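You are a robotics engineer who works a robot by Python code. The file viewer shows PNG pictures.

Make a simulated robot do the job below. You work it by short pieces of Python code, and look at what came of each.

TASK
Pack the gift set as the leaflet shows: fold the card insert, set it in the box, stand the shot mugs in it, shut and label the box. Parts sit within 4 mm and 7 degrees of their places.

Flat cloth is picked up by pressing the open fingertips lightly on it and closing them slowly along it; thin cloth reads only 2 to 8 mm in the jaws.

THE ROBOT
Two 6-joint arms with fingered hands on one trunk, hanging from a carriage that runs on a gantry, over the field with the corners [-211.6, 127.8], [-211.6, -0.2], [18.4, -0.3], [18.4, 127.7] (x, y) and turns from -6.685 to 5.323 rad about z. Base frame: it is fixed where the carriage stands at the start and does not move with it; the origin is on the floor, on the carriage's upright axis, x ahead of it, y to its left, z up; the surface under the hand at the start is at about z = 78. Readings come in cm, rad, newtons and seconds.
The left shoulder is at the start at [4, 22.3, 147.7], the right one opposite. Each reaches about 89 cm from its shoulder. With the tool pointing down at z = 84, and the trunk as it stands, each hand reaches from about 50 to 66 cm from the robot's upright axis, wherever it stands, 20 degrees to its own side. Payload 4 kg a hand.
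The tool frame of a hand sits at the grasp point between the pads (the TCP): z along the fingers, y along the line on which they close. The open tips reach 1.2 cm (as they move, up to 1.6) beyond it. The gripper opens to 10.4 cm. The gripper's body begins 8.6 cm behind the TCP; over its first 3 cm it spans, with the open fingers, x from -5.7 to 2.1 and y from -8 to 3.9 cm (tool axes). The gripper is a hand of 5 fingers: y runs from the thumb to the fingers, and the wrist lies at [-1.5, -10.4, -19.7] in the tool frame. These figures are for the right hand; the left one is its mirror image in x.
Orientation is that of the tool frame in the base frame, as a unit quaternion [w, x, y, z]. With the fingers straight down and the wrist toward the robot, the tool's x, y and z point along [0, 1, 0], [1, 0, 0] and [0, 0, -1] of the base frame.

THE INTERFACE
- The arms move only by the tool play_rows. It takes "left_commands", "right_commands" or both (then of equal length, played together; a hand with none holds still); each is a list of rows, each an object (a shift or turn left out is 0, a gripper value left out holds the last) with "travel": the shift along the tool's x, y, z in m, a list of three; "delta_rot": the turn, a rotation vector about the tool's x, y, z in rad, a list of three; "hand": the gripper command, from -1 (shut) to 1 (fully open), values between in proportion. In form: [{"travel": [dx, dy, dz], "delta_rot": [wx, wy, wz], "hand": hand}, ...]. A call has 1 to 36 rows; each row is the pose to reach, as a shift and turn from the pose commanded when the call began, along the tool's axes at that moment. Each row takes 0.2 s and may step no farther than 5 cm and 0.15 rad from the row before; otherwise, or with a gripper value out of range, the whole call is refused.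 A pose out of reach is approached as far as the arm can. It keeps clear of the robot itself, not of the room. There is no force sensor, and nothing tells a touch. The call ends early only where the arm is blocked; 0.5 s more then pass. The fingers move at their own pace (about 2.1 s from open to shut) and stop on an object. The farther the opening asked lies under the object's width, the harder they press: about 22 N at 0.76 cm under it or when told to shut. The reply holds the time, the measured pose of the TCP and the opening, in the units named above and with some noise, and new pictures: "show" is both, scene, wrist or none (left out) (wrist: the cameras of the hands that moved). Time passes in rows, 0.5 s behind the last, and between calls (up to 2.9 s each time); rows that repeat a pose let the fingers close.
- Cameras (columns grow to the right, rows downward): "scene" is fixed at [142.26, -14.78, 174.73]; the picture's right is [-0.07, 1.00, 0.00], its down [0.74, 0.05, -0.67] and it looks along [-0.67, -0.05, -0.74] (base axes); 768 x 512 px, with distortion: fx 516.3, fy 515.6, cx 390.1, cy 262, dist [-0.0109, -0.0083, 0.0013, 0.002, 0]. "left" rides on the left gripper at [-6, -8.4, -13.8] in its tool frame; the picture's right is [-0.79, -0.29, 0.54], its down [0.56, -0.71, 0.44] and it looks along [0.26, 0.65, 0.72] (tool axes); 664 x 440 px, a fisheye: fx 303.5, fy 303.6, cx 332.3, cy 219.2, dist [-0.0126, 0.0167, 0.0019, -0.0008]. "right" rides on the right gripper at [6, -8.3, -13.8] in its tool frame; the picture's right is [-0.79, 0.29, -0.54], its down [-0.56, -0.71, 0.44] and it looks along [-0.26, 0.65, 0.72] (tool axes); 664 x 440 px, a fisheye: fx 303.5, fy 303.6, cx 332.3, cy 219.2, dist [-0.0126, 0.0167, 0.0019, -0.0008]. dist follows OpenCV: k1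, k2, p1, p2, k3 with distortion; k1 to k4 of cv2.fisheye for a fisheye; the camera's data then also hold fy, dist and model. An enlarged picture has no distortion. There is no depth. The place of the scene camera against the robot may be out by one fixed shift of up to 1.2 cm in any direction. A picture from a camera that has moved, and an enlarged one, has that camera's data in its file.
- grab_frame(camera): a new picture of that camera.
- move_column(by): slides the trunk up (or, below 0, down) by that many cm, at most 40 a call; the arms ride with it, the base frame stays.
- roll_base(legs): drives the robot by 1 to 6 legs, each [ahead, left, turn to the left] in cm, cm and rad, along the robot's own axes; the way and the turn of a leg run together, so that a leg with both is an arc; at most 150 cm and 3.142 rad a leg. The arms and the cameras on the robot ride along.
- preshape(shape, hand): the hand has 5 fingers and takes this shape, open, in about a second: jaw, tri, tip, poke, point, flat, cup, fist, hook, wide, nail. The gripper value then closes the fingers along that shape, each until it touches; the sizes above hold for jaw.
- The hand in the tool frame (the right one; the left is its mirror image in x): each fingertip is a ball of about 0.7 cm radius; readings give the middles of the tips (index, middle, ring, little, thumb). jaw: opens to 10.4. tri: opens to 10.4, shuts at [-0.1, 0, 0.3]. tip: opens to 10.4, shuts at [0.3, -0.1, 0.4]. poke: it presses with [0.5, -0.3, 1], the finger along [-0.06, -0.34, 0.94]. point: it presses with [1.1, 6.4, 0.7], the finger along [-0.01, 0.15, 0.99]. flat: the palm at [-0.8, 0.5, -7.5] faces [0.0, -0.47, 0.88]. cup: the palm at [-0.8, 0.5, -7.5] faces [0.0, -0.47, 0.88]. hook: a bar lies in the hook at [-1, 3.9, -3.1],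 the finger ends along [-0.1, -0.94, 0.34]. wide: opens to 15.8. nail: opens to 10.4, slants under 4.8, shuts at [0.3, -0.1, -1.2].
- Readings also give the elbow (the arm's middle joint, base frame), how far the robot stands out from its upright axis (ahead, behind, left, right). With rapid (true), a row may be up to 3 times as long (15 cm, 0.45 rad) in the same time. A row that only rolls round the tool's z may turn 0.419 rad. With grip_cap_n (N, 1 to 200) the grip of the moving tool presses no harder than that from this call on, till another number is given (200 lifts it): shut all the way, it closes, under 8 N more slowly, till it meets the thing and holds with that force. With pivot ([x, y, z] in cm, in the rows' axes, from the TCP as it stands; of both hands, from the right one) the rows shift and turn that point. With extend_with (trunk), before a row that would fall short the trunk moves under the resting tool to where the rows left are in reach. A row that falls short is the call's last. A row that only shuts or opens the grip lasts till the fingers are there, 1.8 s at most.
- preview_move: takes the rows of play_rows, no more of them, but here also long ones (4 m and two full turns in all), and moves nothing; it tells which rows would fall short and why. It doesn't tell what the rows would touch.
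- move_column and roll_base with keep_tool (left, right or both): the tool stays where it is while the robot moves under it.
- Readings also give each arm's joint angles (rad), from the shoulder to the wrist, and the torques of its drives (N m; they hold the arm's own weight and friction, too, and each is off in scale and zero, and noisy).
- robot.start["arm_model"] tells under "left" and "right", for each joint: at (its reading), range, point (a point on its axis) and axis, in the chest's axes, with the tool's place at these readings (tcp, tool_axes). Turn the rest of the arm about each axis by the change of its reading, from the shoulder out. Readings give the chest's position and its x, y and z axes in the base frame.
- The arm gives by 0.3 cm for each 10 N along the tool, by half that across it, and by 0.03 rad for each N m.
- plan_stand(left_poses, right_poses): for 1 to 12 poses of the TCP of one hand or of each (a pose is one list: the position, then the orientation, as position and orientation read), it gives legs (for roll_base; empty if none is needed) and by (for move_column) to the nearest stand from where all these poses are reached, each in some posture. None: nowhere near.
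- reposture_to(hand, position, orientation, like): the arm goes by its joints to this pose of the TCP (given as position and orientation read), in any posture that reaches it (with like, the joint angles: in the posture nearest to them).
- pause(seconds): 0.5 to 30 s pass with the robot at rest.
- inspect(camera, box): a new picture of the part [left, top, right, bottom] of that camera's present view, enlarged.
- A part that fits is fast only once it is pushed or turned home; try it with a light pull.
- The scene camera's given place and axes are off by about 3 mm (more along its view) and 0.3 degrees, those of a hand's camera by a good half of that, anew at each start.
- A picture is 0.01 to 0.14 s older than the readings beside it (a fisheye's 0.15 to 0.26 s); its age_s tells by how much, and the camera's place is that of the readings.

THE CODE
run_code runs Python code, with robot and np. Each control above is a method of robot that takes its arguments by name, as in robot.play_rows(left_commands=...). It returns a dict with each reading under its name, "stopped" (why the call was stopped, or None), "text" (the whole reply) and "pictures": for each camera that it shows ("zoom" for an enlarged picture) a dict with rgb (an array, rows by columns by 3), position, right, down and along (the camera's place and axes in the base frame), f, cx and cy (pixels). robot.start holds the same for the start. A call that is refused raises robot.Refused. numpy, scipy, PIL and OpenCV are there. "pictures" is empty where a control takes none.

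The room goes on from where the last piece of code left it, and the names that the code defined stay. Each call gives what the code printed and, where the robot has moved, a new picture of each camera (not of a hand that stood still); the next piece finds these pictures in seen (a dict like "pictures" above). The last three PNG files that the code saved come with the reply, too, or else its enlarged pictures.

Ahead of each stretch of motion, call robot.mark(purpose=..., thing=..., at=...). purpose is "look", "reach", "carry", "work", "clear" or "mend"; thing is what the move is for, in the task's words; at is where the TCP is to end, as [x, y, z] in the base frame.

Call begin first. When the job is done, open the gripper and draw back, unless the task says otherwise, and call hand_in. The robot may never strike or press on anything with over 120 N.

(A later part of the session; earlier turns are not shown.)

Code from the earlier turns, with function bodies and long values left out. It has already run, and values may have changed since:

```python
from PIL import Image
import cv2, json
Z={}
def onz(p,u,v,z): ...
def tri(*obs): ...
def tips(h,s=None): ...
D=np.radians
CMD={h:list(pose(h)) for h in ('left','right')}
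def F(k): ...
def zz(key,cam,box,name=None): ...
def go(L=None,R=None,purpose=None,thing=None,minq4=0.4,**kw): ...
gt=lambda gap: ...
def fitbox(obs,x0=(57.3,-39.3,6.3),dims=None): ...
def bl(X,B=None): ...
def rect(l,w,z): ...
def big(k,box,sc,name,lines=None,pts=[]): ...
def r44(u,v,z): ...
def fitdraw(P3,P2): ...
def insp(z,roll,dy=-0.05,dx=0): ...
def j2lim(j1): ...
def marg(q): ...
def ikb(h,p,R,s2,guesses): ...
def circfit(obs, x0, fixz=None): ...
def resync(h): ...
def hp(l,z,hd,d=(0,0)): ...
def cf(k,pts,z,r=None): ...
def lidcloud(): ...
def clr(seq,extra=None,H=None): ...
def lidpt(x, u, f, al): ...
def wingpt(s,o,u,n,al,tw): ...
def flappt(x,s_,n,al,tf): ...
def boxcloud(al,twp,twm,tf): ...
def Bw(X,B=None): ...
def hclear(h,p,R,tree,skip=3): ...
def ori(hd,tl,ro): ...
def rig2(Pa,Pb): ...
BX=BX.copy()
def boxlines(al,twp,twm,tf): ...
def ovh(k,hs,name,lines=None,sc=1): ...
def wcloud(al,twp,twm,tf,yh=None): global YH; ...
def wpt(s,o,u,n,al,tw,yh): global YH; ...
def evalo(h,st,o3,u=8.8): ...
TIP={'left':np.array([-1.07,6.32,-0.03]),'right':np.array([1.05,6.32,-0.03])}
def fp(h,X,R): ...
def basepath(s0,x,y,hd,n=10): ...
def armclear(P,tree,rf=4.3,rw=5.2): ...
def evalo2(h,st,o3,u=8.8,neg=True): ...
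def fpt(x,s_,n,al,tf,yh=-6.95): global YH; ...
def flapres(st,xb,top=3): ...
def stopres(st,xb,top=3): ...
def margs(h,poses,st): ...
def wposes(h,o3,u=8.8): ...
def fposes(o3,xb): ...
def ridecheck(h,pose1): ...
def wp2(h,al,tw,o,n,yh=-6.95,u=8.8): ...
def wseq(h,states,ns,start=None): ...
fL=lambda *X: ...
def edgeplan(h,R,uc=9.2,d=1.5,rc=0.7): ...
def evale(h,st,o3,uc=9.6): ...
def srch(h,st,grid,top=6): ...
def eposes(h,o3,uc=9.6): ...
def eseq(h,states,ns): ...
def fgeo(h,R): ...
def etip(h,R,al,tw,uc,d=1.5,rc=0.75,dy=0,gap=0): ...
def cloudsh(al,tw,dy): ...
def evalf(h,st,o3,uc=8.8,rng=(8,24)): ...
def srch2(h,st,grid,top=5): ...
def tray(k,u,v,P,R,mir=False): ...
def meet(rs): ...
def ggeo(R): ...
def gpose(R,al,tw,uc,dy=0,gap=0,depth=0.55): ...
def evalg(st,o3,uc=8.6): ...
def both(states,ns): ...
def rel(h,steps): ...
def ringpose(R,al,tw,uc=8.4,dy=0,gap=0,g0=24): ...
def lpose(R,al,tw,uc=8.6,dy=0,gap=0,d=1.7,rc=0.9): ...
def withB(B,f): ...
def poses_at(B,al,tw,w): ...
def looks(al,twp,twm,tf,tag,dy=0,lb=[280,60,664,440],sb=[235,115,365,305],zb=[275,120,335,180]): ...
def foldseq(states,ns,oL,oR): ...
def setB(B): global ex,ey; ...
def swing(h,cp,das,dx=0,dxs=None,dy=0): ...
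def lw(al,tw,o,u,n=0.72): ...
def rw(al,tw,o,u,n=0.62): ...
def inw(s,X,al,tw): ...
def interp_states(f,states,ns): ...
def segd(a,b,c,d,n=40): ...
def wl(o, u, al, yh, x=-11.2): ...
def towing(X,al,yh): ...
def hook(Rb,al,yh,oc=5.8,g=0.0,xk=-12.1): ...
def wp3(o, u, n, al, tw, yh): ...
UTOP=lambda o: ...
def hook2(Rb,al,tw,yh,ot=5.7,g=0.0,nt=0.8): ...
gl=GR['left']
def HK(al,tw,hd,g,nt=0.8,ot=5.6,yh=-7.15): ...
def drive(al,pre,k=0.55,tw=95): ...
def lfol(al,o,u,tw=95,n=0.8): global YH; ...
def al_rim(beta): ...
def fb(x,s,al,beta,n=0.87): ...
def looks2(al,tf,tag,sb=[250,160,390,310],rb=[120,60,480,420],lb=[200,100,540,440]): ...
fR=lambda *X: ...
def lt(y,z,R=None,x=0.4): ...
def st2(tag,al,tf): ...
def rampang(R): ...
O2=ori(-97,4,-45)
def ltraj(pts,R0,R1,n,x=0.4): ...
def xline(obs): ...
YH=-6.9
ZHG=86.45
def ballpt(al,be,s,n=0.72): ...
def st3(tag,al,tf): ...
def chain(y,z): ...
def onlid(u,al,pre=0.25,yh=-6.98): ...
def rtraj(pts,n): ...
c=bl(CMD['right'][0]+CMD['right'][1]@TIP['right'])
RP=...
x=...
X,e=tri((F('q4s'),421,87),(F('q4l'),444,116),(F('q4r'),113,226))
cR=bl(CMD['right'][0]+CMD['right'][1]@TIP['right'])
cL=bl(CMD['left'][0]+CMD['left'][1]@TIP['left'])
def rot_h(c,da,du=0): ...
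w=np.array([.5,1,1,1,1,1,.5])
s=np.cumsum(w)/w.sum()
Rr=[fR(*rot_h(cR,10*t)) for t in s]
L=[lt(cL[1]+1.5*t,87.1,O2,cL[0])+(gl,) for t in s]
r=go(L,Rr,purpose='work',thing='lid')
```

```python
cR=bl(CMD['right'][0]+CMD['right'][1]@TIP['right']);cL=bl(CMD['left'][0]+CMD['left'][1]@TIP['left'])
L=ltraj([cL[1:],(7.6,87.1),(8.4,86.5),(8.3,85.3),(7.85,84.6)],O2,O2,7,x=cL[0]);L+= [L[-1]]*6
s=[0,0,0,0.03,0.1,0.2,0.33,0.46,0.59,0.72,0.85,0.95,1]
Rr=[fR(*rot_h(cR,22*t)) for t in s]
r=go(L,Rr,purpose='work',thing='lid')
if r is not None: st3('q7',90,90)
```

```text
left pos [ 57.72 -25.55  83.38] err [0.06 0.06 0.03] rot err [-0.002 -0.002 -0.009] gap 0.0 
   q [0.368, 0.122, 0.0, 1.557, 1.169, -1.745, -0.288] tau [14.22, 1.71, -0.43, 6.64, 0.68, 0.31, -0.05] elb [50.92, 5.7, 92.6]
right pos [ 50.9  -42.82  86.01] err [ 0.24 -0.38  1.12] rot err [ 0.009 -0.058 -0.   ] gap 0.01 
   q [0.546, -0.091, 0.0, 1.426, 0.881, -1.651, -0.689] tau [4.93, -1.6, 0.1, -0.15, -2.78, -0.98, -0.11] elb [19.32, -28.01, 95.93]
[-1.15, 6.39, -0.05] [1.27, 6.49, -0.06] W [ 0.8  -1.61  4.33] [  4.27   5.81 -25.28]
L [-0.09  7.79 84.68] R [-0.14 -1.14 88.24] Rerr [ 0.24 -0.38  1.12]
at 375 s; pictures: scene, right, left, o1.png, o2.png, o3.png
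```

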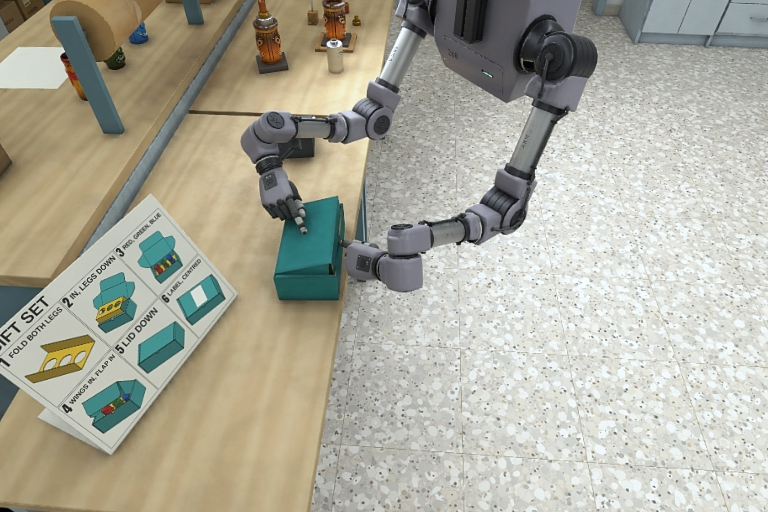

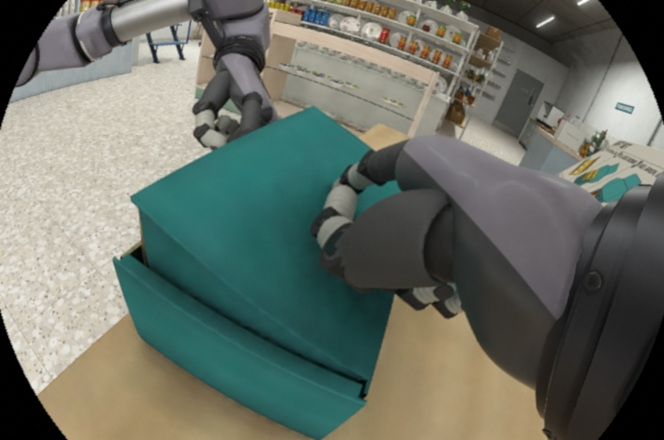

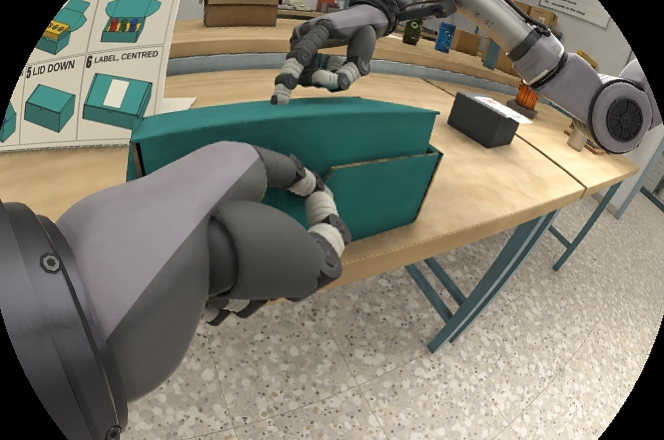

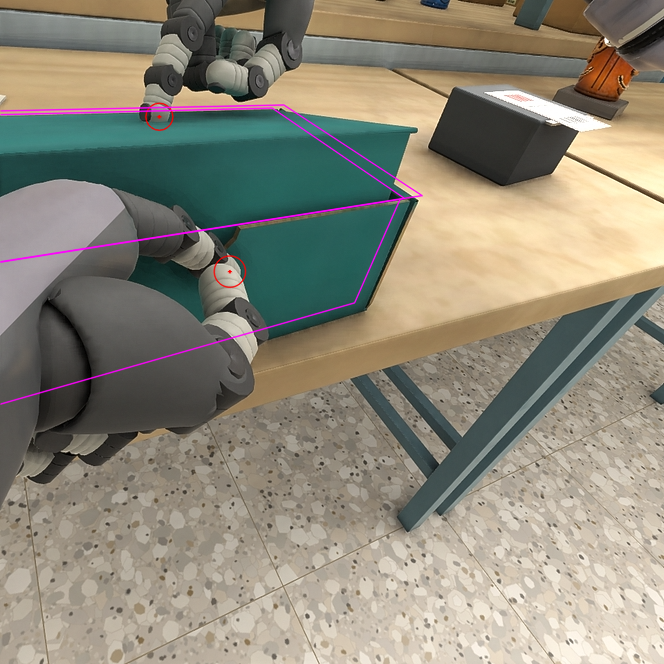

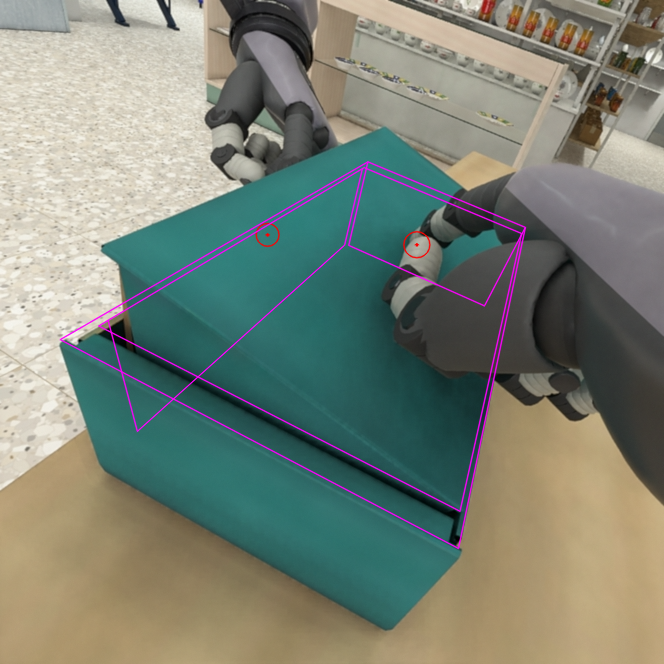

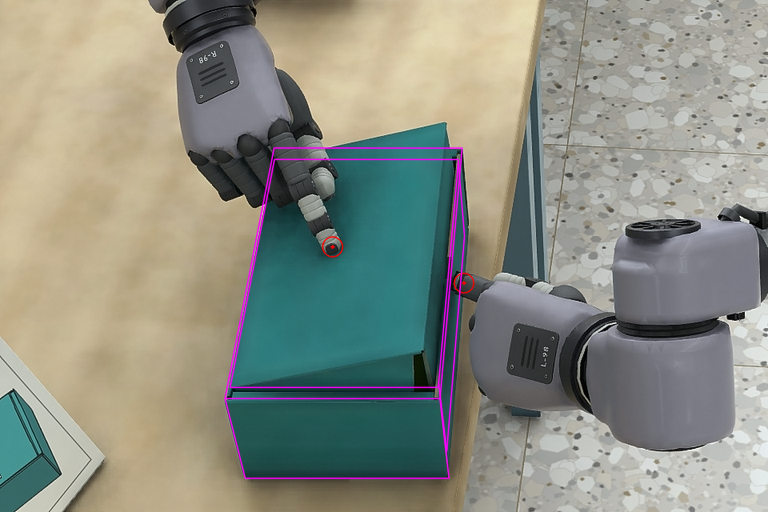

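```python
zz('q7a','scene',[315,255,360,285],'a1.png'); zz('q7b','right',[100,230,180,310],'a2.png'); zz('q7c','left',[380,100,460,180],'a3.png')
X,e=tri((F('q7s'),446,122),(F('q7l'),416,129),(F('q7r'),102,247));print('lid corner',bl(X).round(2),e)
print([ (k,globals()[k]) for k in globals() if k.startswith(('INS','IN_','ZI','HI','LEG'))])
```

```text
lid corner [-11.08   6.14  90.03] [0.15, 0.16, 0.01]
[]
at 375 s; pictures: a1.png, a2.png, a3.png
```

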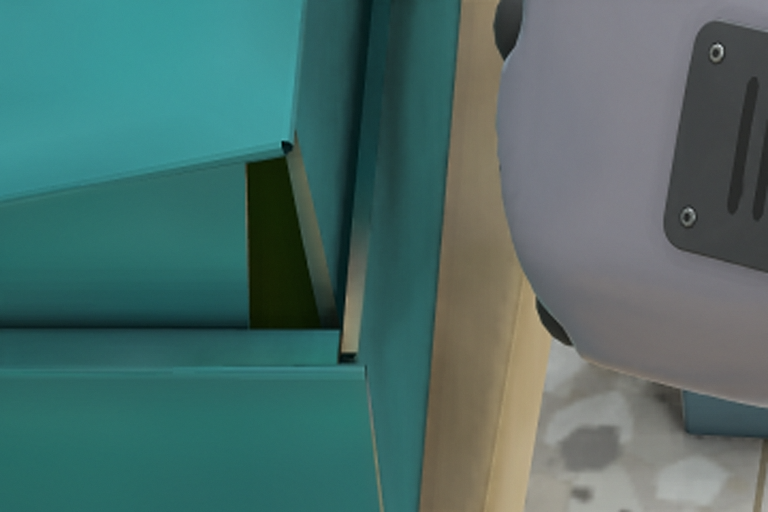

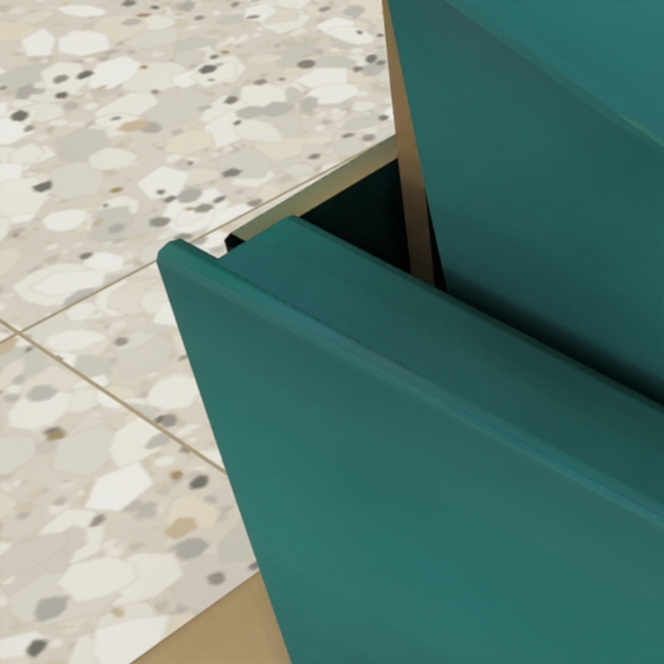

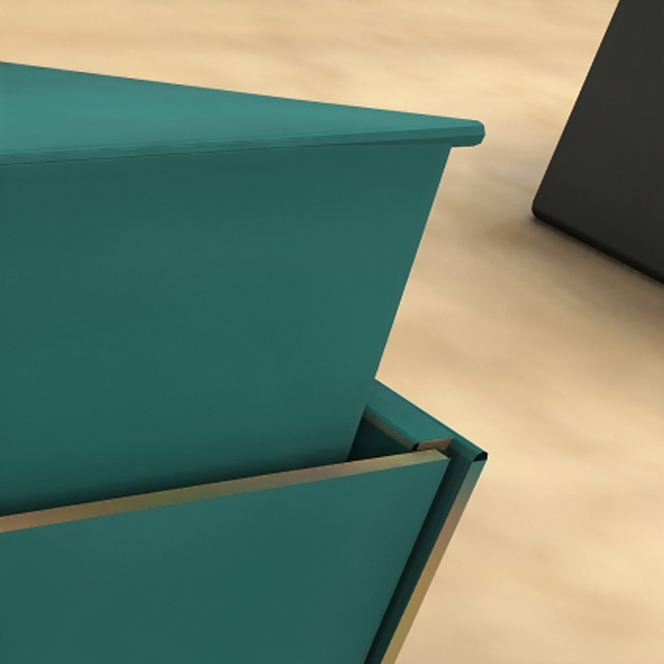

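```python
ks=list(Z.keys());print(ks)
```

```text
['l1', 'l2', 'l3', 'l4', 'l5', 'l6', 'box', 'mug', 'lab', 'ins', 'rbox', 'rmug', 'rins', 'lh', 'rh', 'rf', 'r2ins', 'r2box', 'l1ins', 'l1box', 'l1leaf', 'r3green', 's1lh', 'l2ins', 'l2a', 'l2b', 's3', 's3b', 's3c', 's3d', 'l3a', 'l3b', 's4', 's5', 's6', 'l6a', 'l6b', 's7', 's8', 'r4ins', 'r4box', 'l4ins', 't1', 't2', 's9', 'l5tip', 'r5hand', 'r5tip', 'l5c', 's9h', 's10', 'l6e', 'l6f', 'r6e', 's11', 'l7', 'loaded', 's12', 'l8', 's13', 'l9', 'r9', 's14', 'l9b', 's15', 's16', 'r6', 's20', 'l20', 'r20', 's21', 'l21', 'r21', 'l22', 's22', 'l23', 's23', 'l24', 's24', 's25', 'r24', 's26', 'r25', 'l25', 's27', 'l26', 'r26', 's28', 'l28', 'r28', 's29', 'l29', 'r29', 's30', 'l30', 'r30', 's31', 'l31', 'r31', 's32', 'l32', 'r32', 's33', 'l33', 'r33', 's34', 's35', 'l35', 'r35', 's36', 'l36', 'r36', 's37', 's38', 's39', 'l39', 'r39', 's40', 'l40', 'r40', 's41', 'l41', 'r41', 'l42', 's43', 'l43', 'r43', 'b1', 'b2', 'b3', 's44', 'l44', 'r44', 's45', 'l45', 'r45', 's46', 'l46', 'r46', 'm1', 'm2', 'm3', 's47', 'r47', 's48', 'r48', 'l48', 'l49', 's49', 'm4', 'm5', 's50', 'r50', 'l50', 's51', 'r51', 'r52', 's53', 'r53', 'm6', 'm7', 'r54', 'r55', 'l55', 'm8', 'r56', 'r57', 'm9', 'r58', 's59', 'r59', 'l59', 's60', 'r60', 's61', 'r61', 'm10', 'm11', 'r62', 's63', 'r63', 's64', 'r64', 's65', 'r65', 'm12', 'lab2', 'lab3', 'r66', 's67', 'r67', 's68', 'r68', 's0', 's1', 'lf', 'lf2', 's2', 'pr', 'pl', 'c1', 'c2', 'pl2', 'pr2', 'd1', 'w0', 'wl', 'wr', 'w1l', 'w1r', 'w1s', 'x1s', 'x1l', 'x1r', 'x2s', 'x2r', 'x2l', 'e0l', 'e0r', 'e0s', 'e1l', 'e1r', 'e1s', 'f1l', 'f1r', 'f1s', 'k1', 'g0l', 'g0r', 'g0s', 'g1l', 'g1s', 'g1z', 'h1s', 'h1r', 'h1l', 'h2l', 'g2l', 'g2s', 'g2z', 'i1l', 'i1s', 'i2l', 'j0s', 'j0l', 'j0r', 'j1s', 'j1l', 'k0l', 'k0s', 'k0w', 'k1l',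 'k1s', 'k1z', 'k2l', 'k2s', 'k2z', 'k3l', 'k3s', 'k3z', 'k3a', 'k3b', 'k3c', 'k4l', 'k4s', 'k4z', 'k4b', 'k4c', 'k4a', 'k5l', 'k5s', 'k5z', 'k6l', 'k6s', 'k6z', 'k6a', 'k6b', 'k6c', 'k6d', 'm0s', 'm0l', 'm0r', 'm1l', 'm1s', 'm1z', 'm2l', 'm2s', 'm2z', 'n0l', 'n0s', 'n0z', 'n1s', 'n1r', 'n1l', 'n2s', 'n2r', 'n2l', 'n2a', 'n2b', 'n2c', 'n3s', 'n3r', 'n3l', 'p0s', 'p0l', 'p0r', 'p0a', 'p0b', 'p0c', 'p1s', 'p1r', 'p1l', 'p1a', 'p1b', 'p1c', 'p2b', 'p2c', 'p3s', 'p3r', 'p3l', 'p4s', 'p4r', 'p4l', 'p5s', 'p5r', 'p5l', 'p6s', 'p6r', 'p6l', 'p7s', 'p7r', 'p7l', 'p8s', 'p8r', 'p8l', 'p8z', 'p8a', 'p8b', 'p8c', 'q0s', 'q0r', 'q0l', 'q1s', 'q1r', 'q1l', 'q1a', 'q1b', 'q1c', 'q2s', 'q2r', 'q2l', 'q3s', 'q3r', 'q3l', 'q4s', 'q4r', 'q4l', 'q5s', 'q5r', 'q5l', 'q6s', 'q6r', 'q6l', 'q7s', 'q7r', 'q7l', 'q7a', 'q7b', 'q7c']
at 375 s; pictures: none, as the robot has not moved
```

```python
def sheet(ks,name,w=500,h=400,nc=3):
    ims=[]
    for k in ks:
        im=F(k)['rgb'];s=min(w/im.shape[1],h/im.shape[0]);im=cv2.resize(im,None,fx=s,fy=s,interpolation=cv2.INTER_AREA)
        c=np.zeros((h,w,3),np.uint8);c[:im.shape[0],:im.shape[1]]=im;cv2.putText(c,k,(5,25),0,0.9,(255,255,0),2);ims.append(c)
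    while len(ims)%nc: ims.append(np.zeros((h,w,3),np.uint8))
    Image.fromarray(np.vstack([np.hstack(ims[i:i+nc]) for i in range(0,len(ims),nc)])).save(name)
sheet(['s47','r47','r48','s49','m4','m5','r53','m6','m7','r57','m9','m10'],'a1.png')
sheet(['m11','m12','r66','s67','r67','s68','r68','m2s','n0s','n0z','m2z','k6z'],'a2.png')
```

```text
at 375 s; pictures: a1.png, a2.png
```

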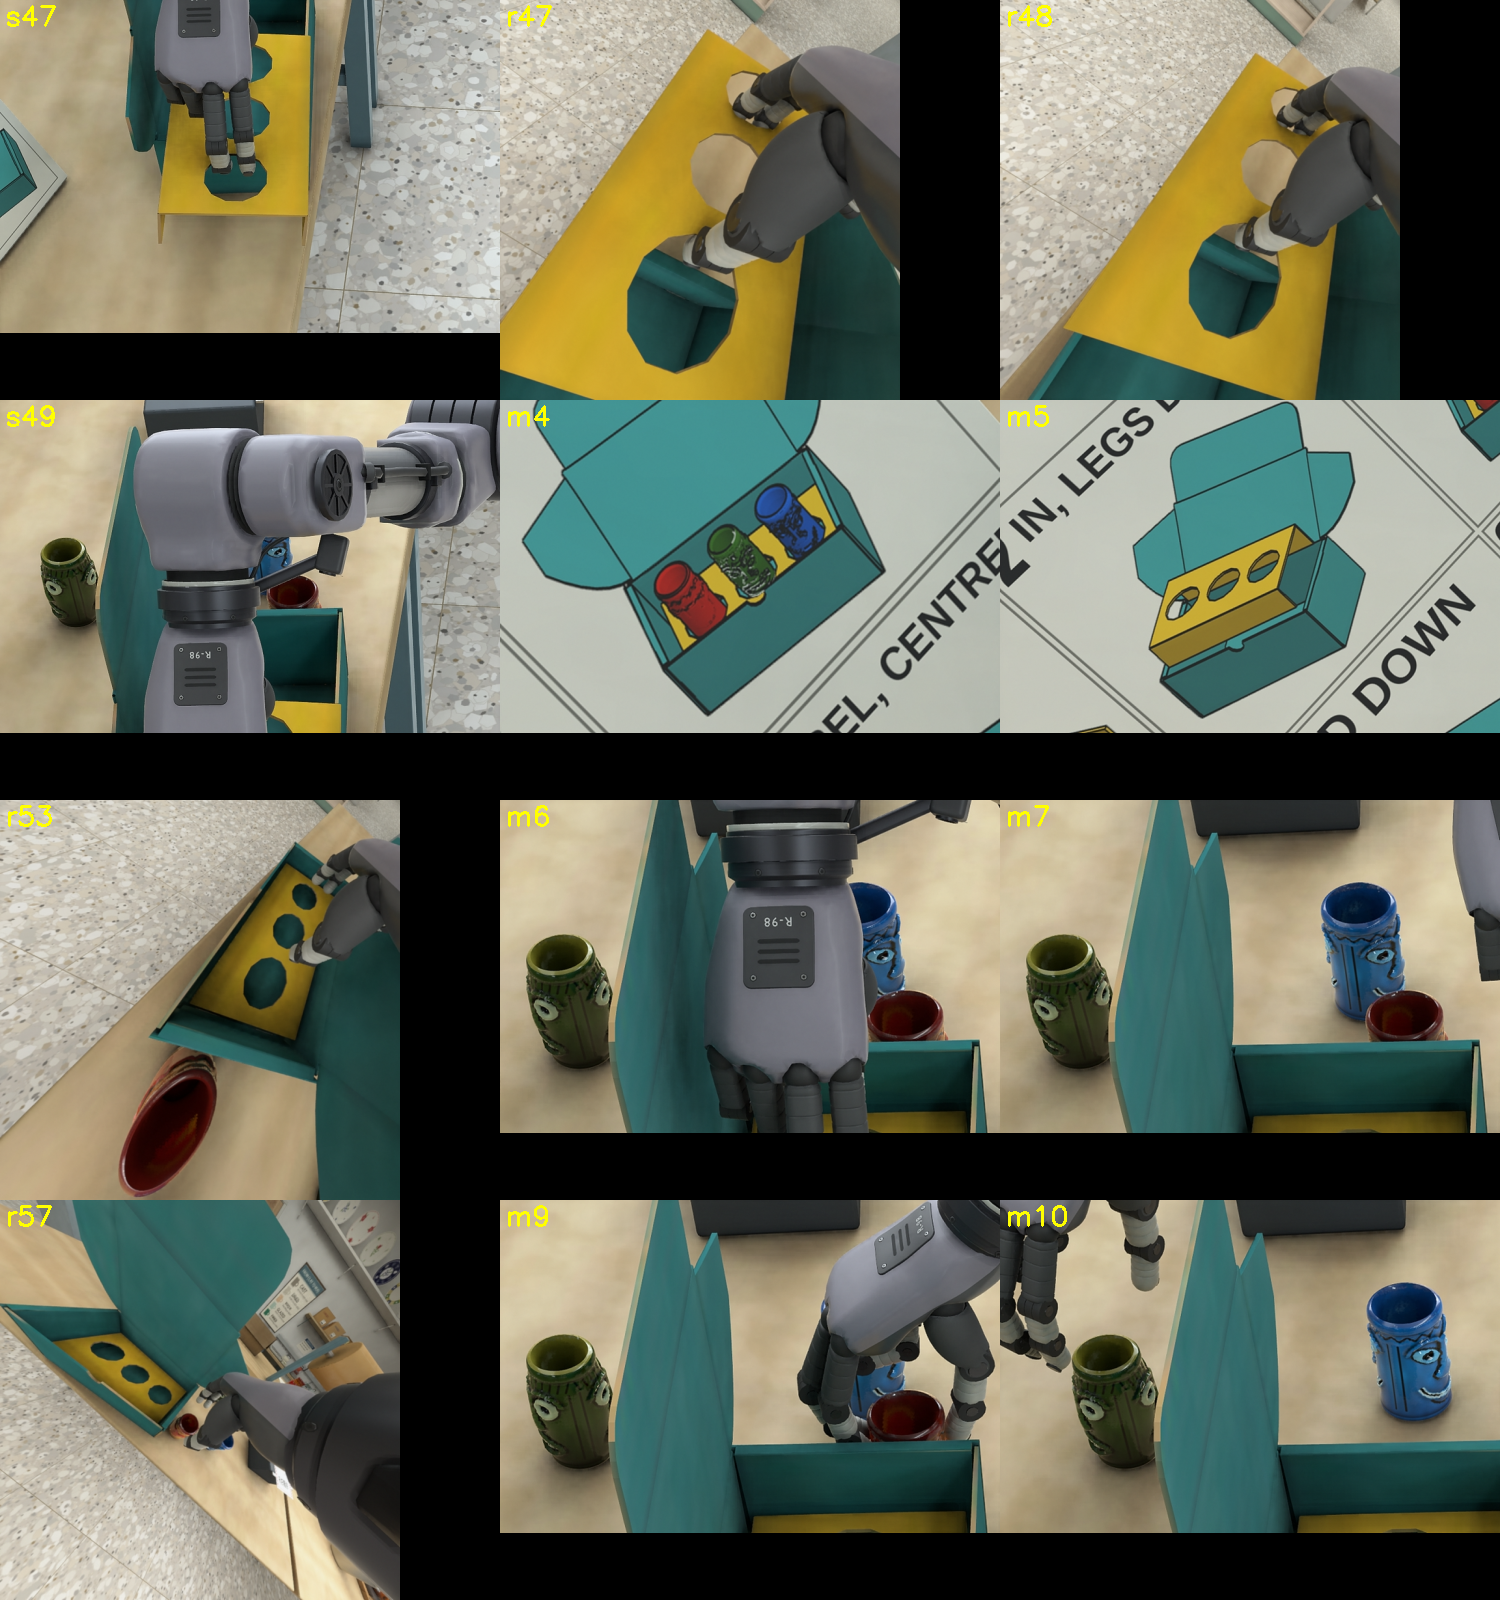

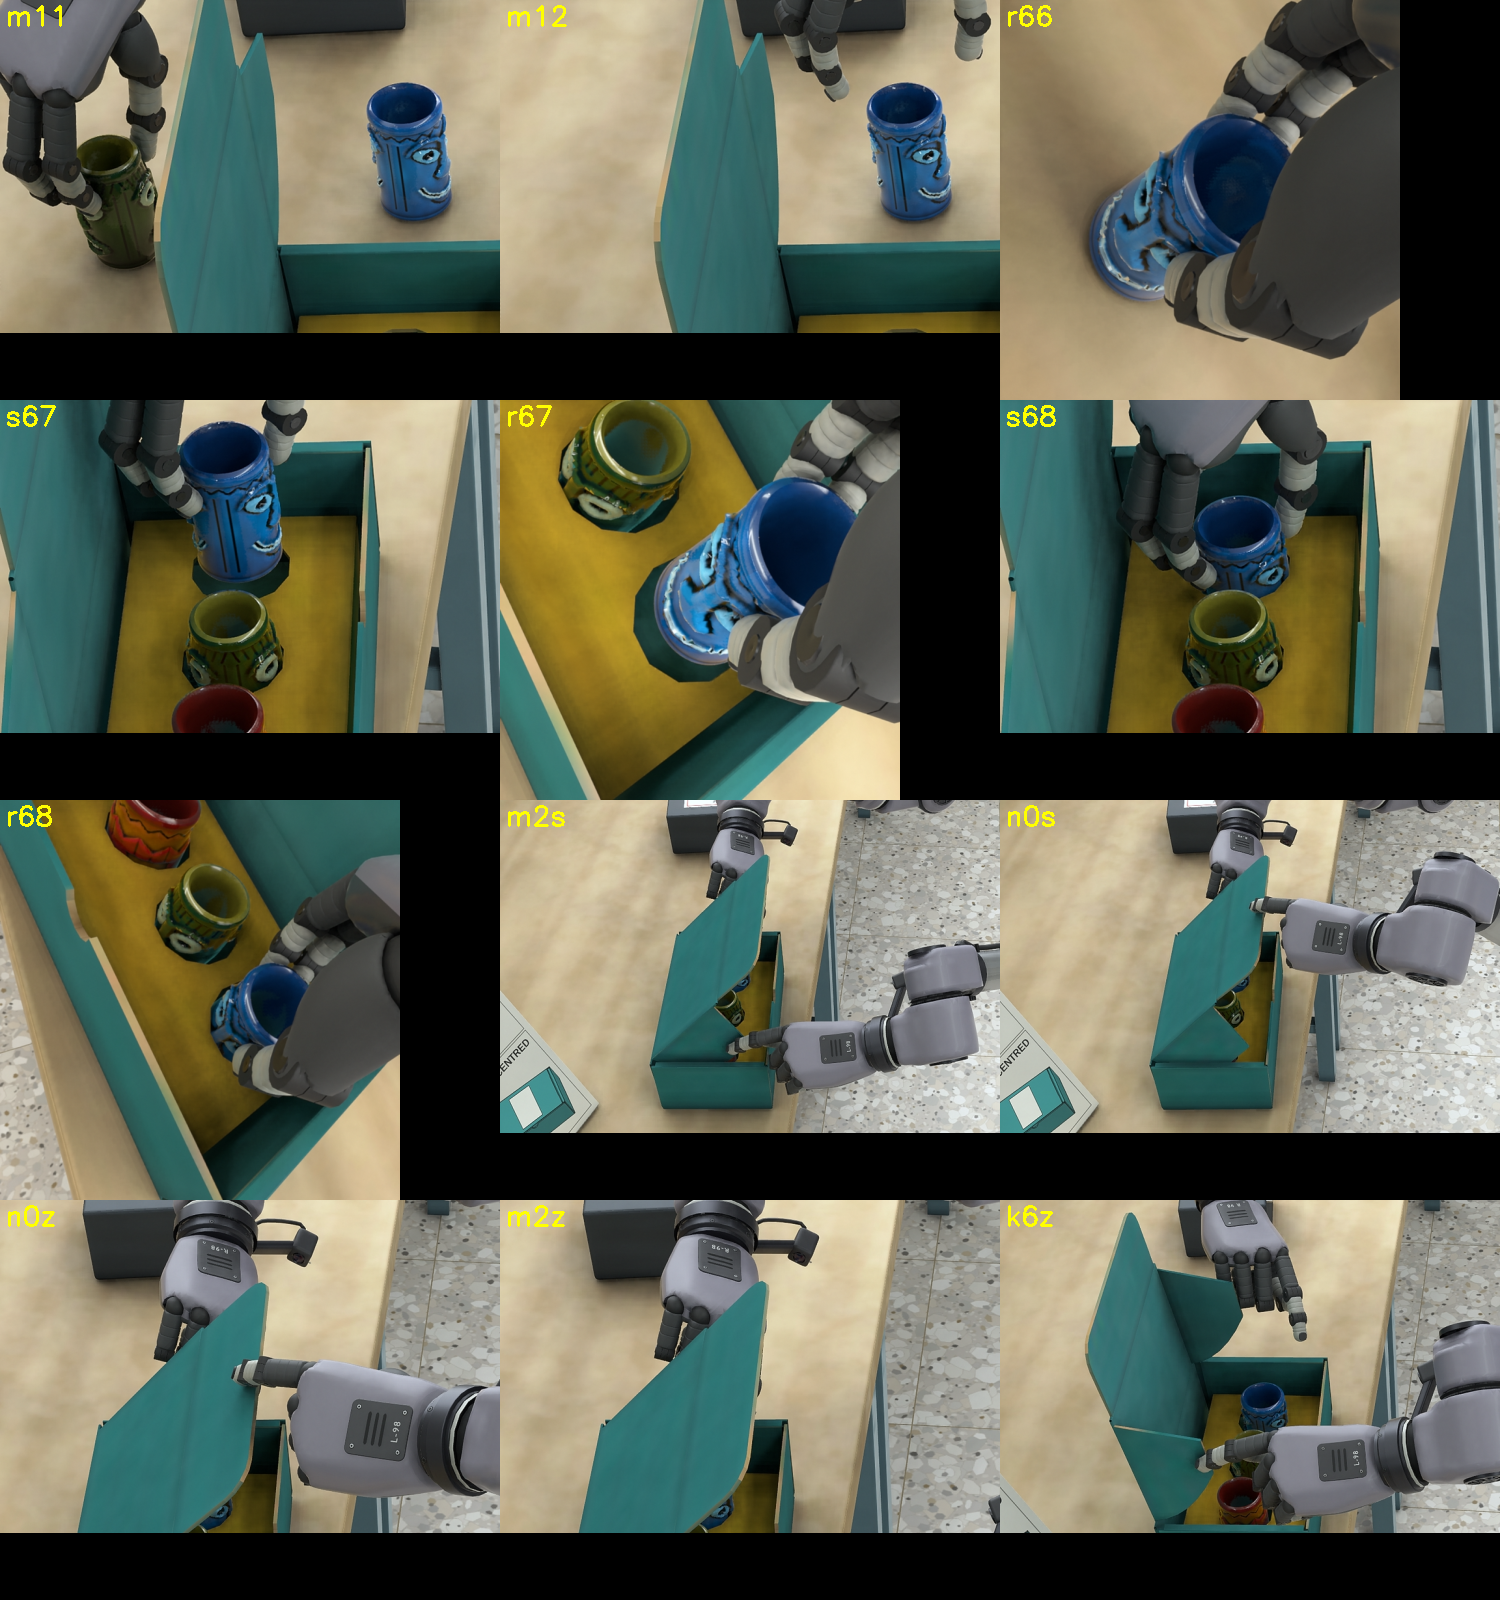

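```python
Image.fromarray(F('s67')['rgb']).resize((1536,1024),Image.BICUBIC).save('a1.png')
Image.fromarray(F('r53')['rgb']).resize((1328,1328),Image.BICUBIC).save('a2.png')
Image.fromarray(F('k6z')['rgb']).resize((1536,1024),Image.BICUBIC).save('a3.png')
print(F('s67')['rgb'].shape,F('r53')['rgb'].shape,F('k6z')['rgb'].shape)
```

```text
(512, 768, 3) (664, 664, 3) (512, 768, 3)
at 375 s; pictures: a1.png, a2.png, a3.png
```

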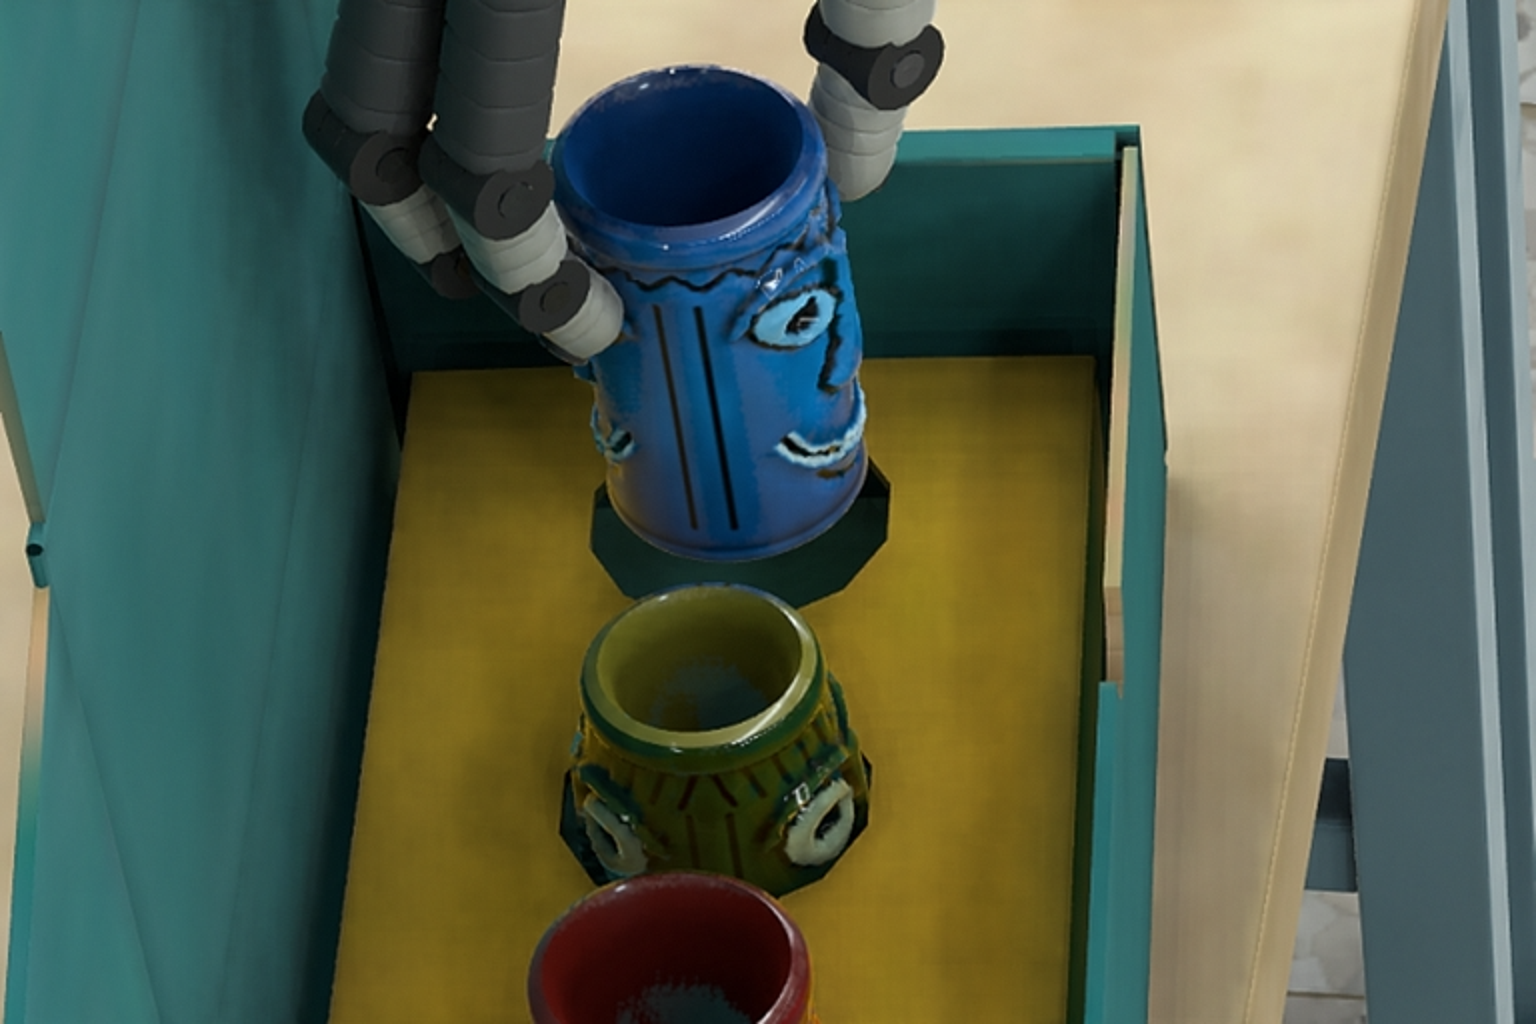

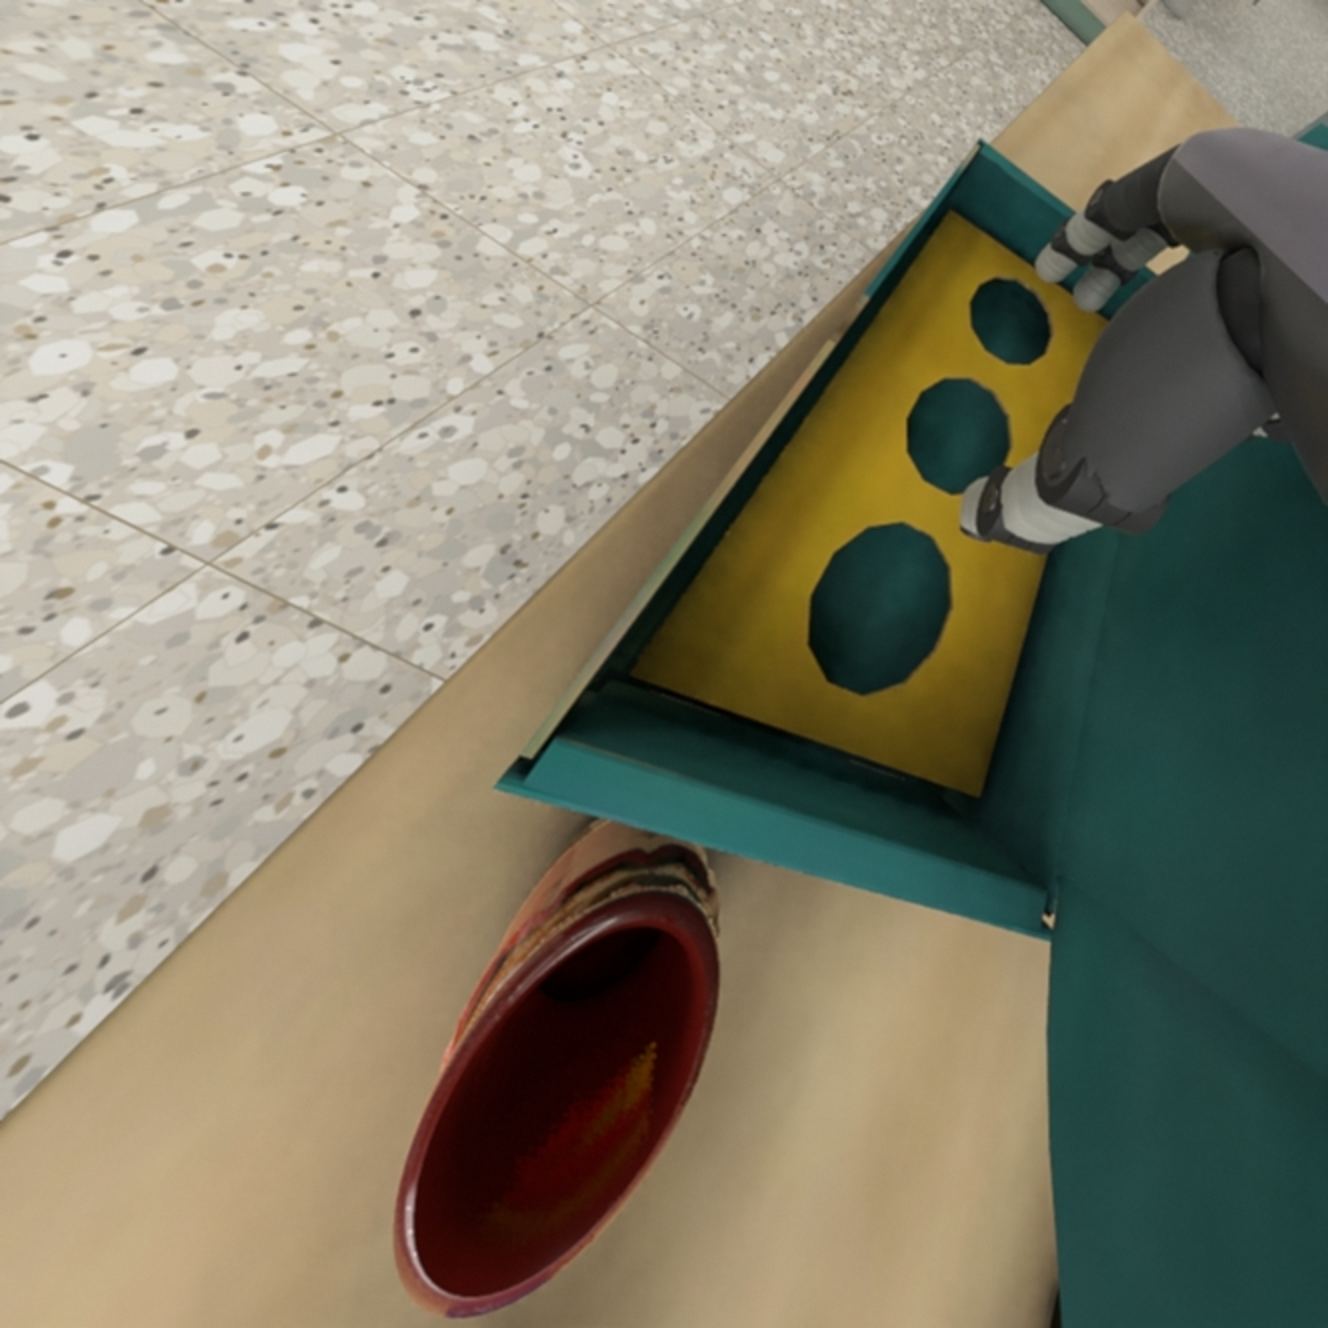

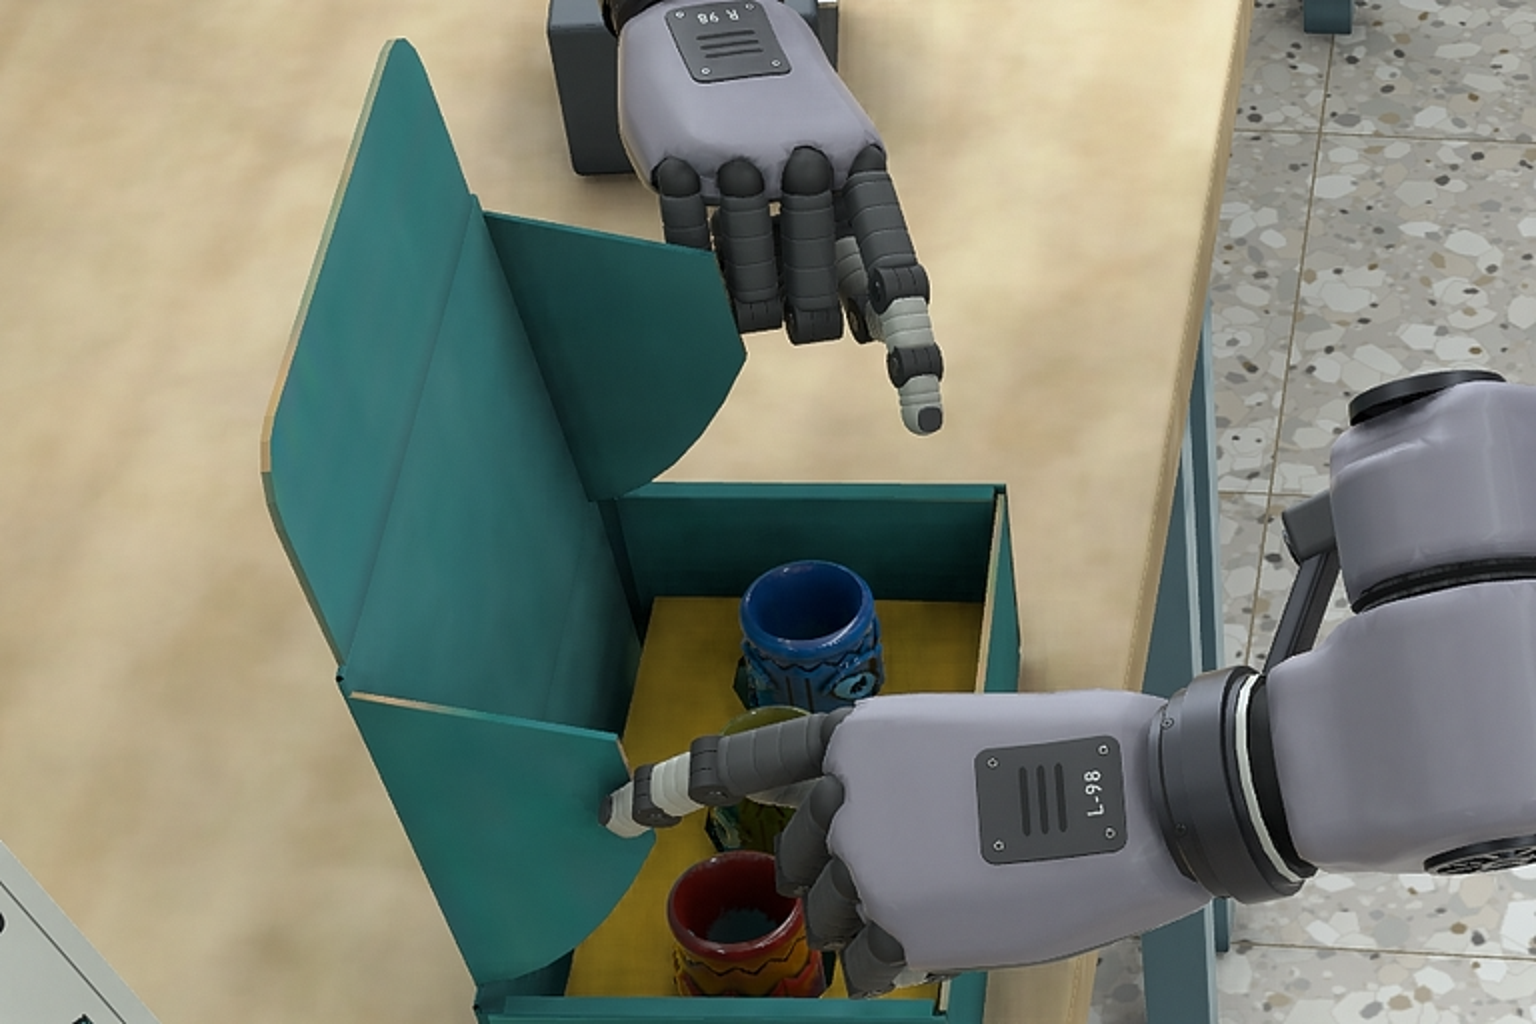

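```python
X,e=tri((F('r53'),631/2,675/2),(F('s67'),1093/2,355/2));print('front -x corner',X,e)
X2,e=tri((F('r53'),981/2,797/2),(F('s67'),413/2,372/2));print('back -x corner',X2,e,np.linalg.norm(X-X2))
C,e=tri((F('r53'),496/2,787/2),(F('s67'),1139/2,127/2));print('box corner',C,e)
Wc,e=tri((F('r53'),533/2,757/2),(F('s67'),1124/2,148/2));print('wall inner corner',Wc,e)
for zi in(81.8,82.2,82.6):
  for k,ib,if_,w1,w2,cb,cf in(('s67',(413,372),(1093,355),(1124,148),(1105,585),None,(1139,127)),('k6z',(654,597),None,(998,493),(940,1010),None,(1004,485))):
    p=F(k);a=onz(p,w1[0]/2,w1[1]/2,86.3);b=onz(p,w2[0]/2,w2[1]/2,86.3);d=(b-a)/np.linalg.norm(b-a);n=np.array([-d[1],d[0],0])
    print(zi,k,'yaw',np.degrees(np.arctan2(d[1],d[0])).round(1),'back corner',((onz(p,ib[0]/2,ib[1]/2,zi)-a)@n).round(2),'front',None if if_ is None else ((onz(p,if_[0]/2,if_[1]/2,zi)-a)@n).round(2),'x',((onz(p,ib[0]/2,ib[1]/2,zi)-a)@d).round(2))
```

```text
front -x corner [ 45.56 -34.85  82.36] [0.05, 0.05]
back -x corner [ 46.91 -46.88  82.49] [0.14, 0.14] 12.106209150679664
box corner [ 43.76 -34.    86.22] [0.04, 0.04]
wall inner corner [ 44.29 -34.19  86.19] [0.04, 0.04]
81.8 s67 yaw 6.1 back corner -12.98 front -0.85 x 0.5
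81.8 k6z yaw 3.7 back corner -12.68 front None x 0.63
82.2 s67 yaw 6.1 back corner -12.89 front -0.81 x 0.93
82.2 k6z yaw 3.7 back corner -12.57 front None x 1.06
82.6 s67 yaw 6.1 back corner -12.79 front -0.77 x 1.36
82.6 k6z yaw 3.7 back corner -12.45 front None x 1.49
at 375 s; pictures: none, as the robot has not moved
```

```python
big('q5l',[110,280,470,440],4,'a1.png');big('q3l',[120,220,400,320],5,'a2.png');big('q4s',[380,130,500,420],4,'a3.png')
```

```text
at 375 s; pictures: a1.png, a2.png, a3.png
```

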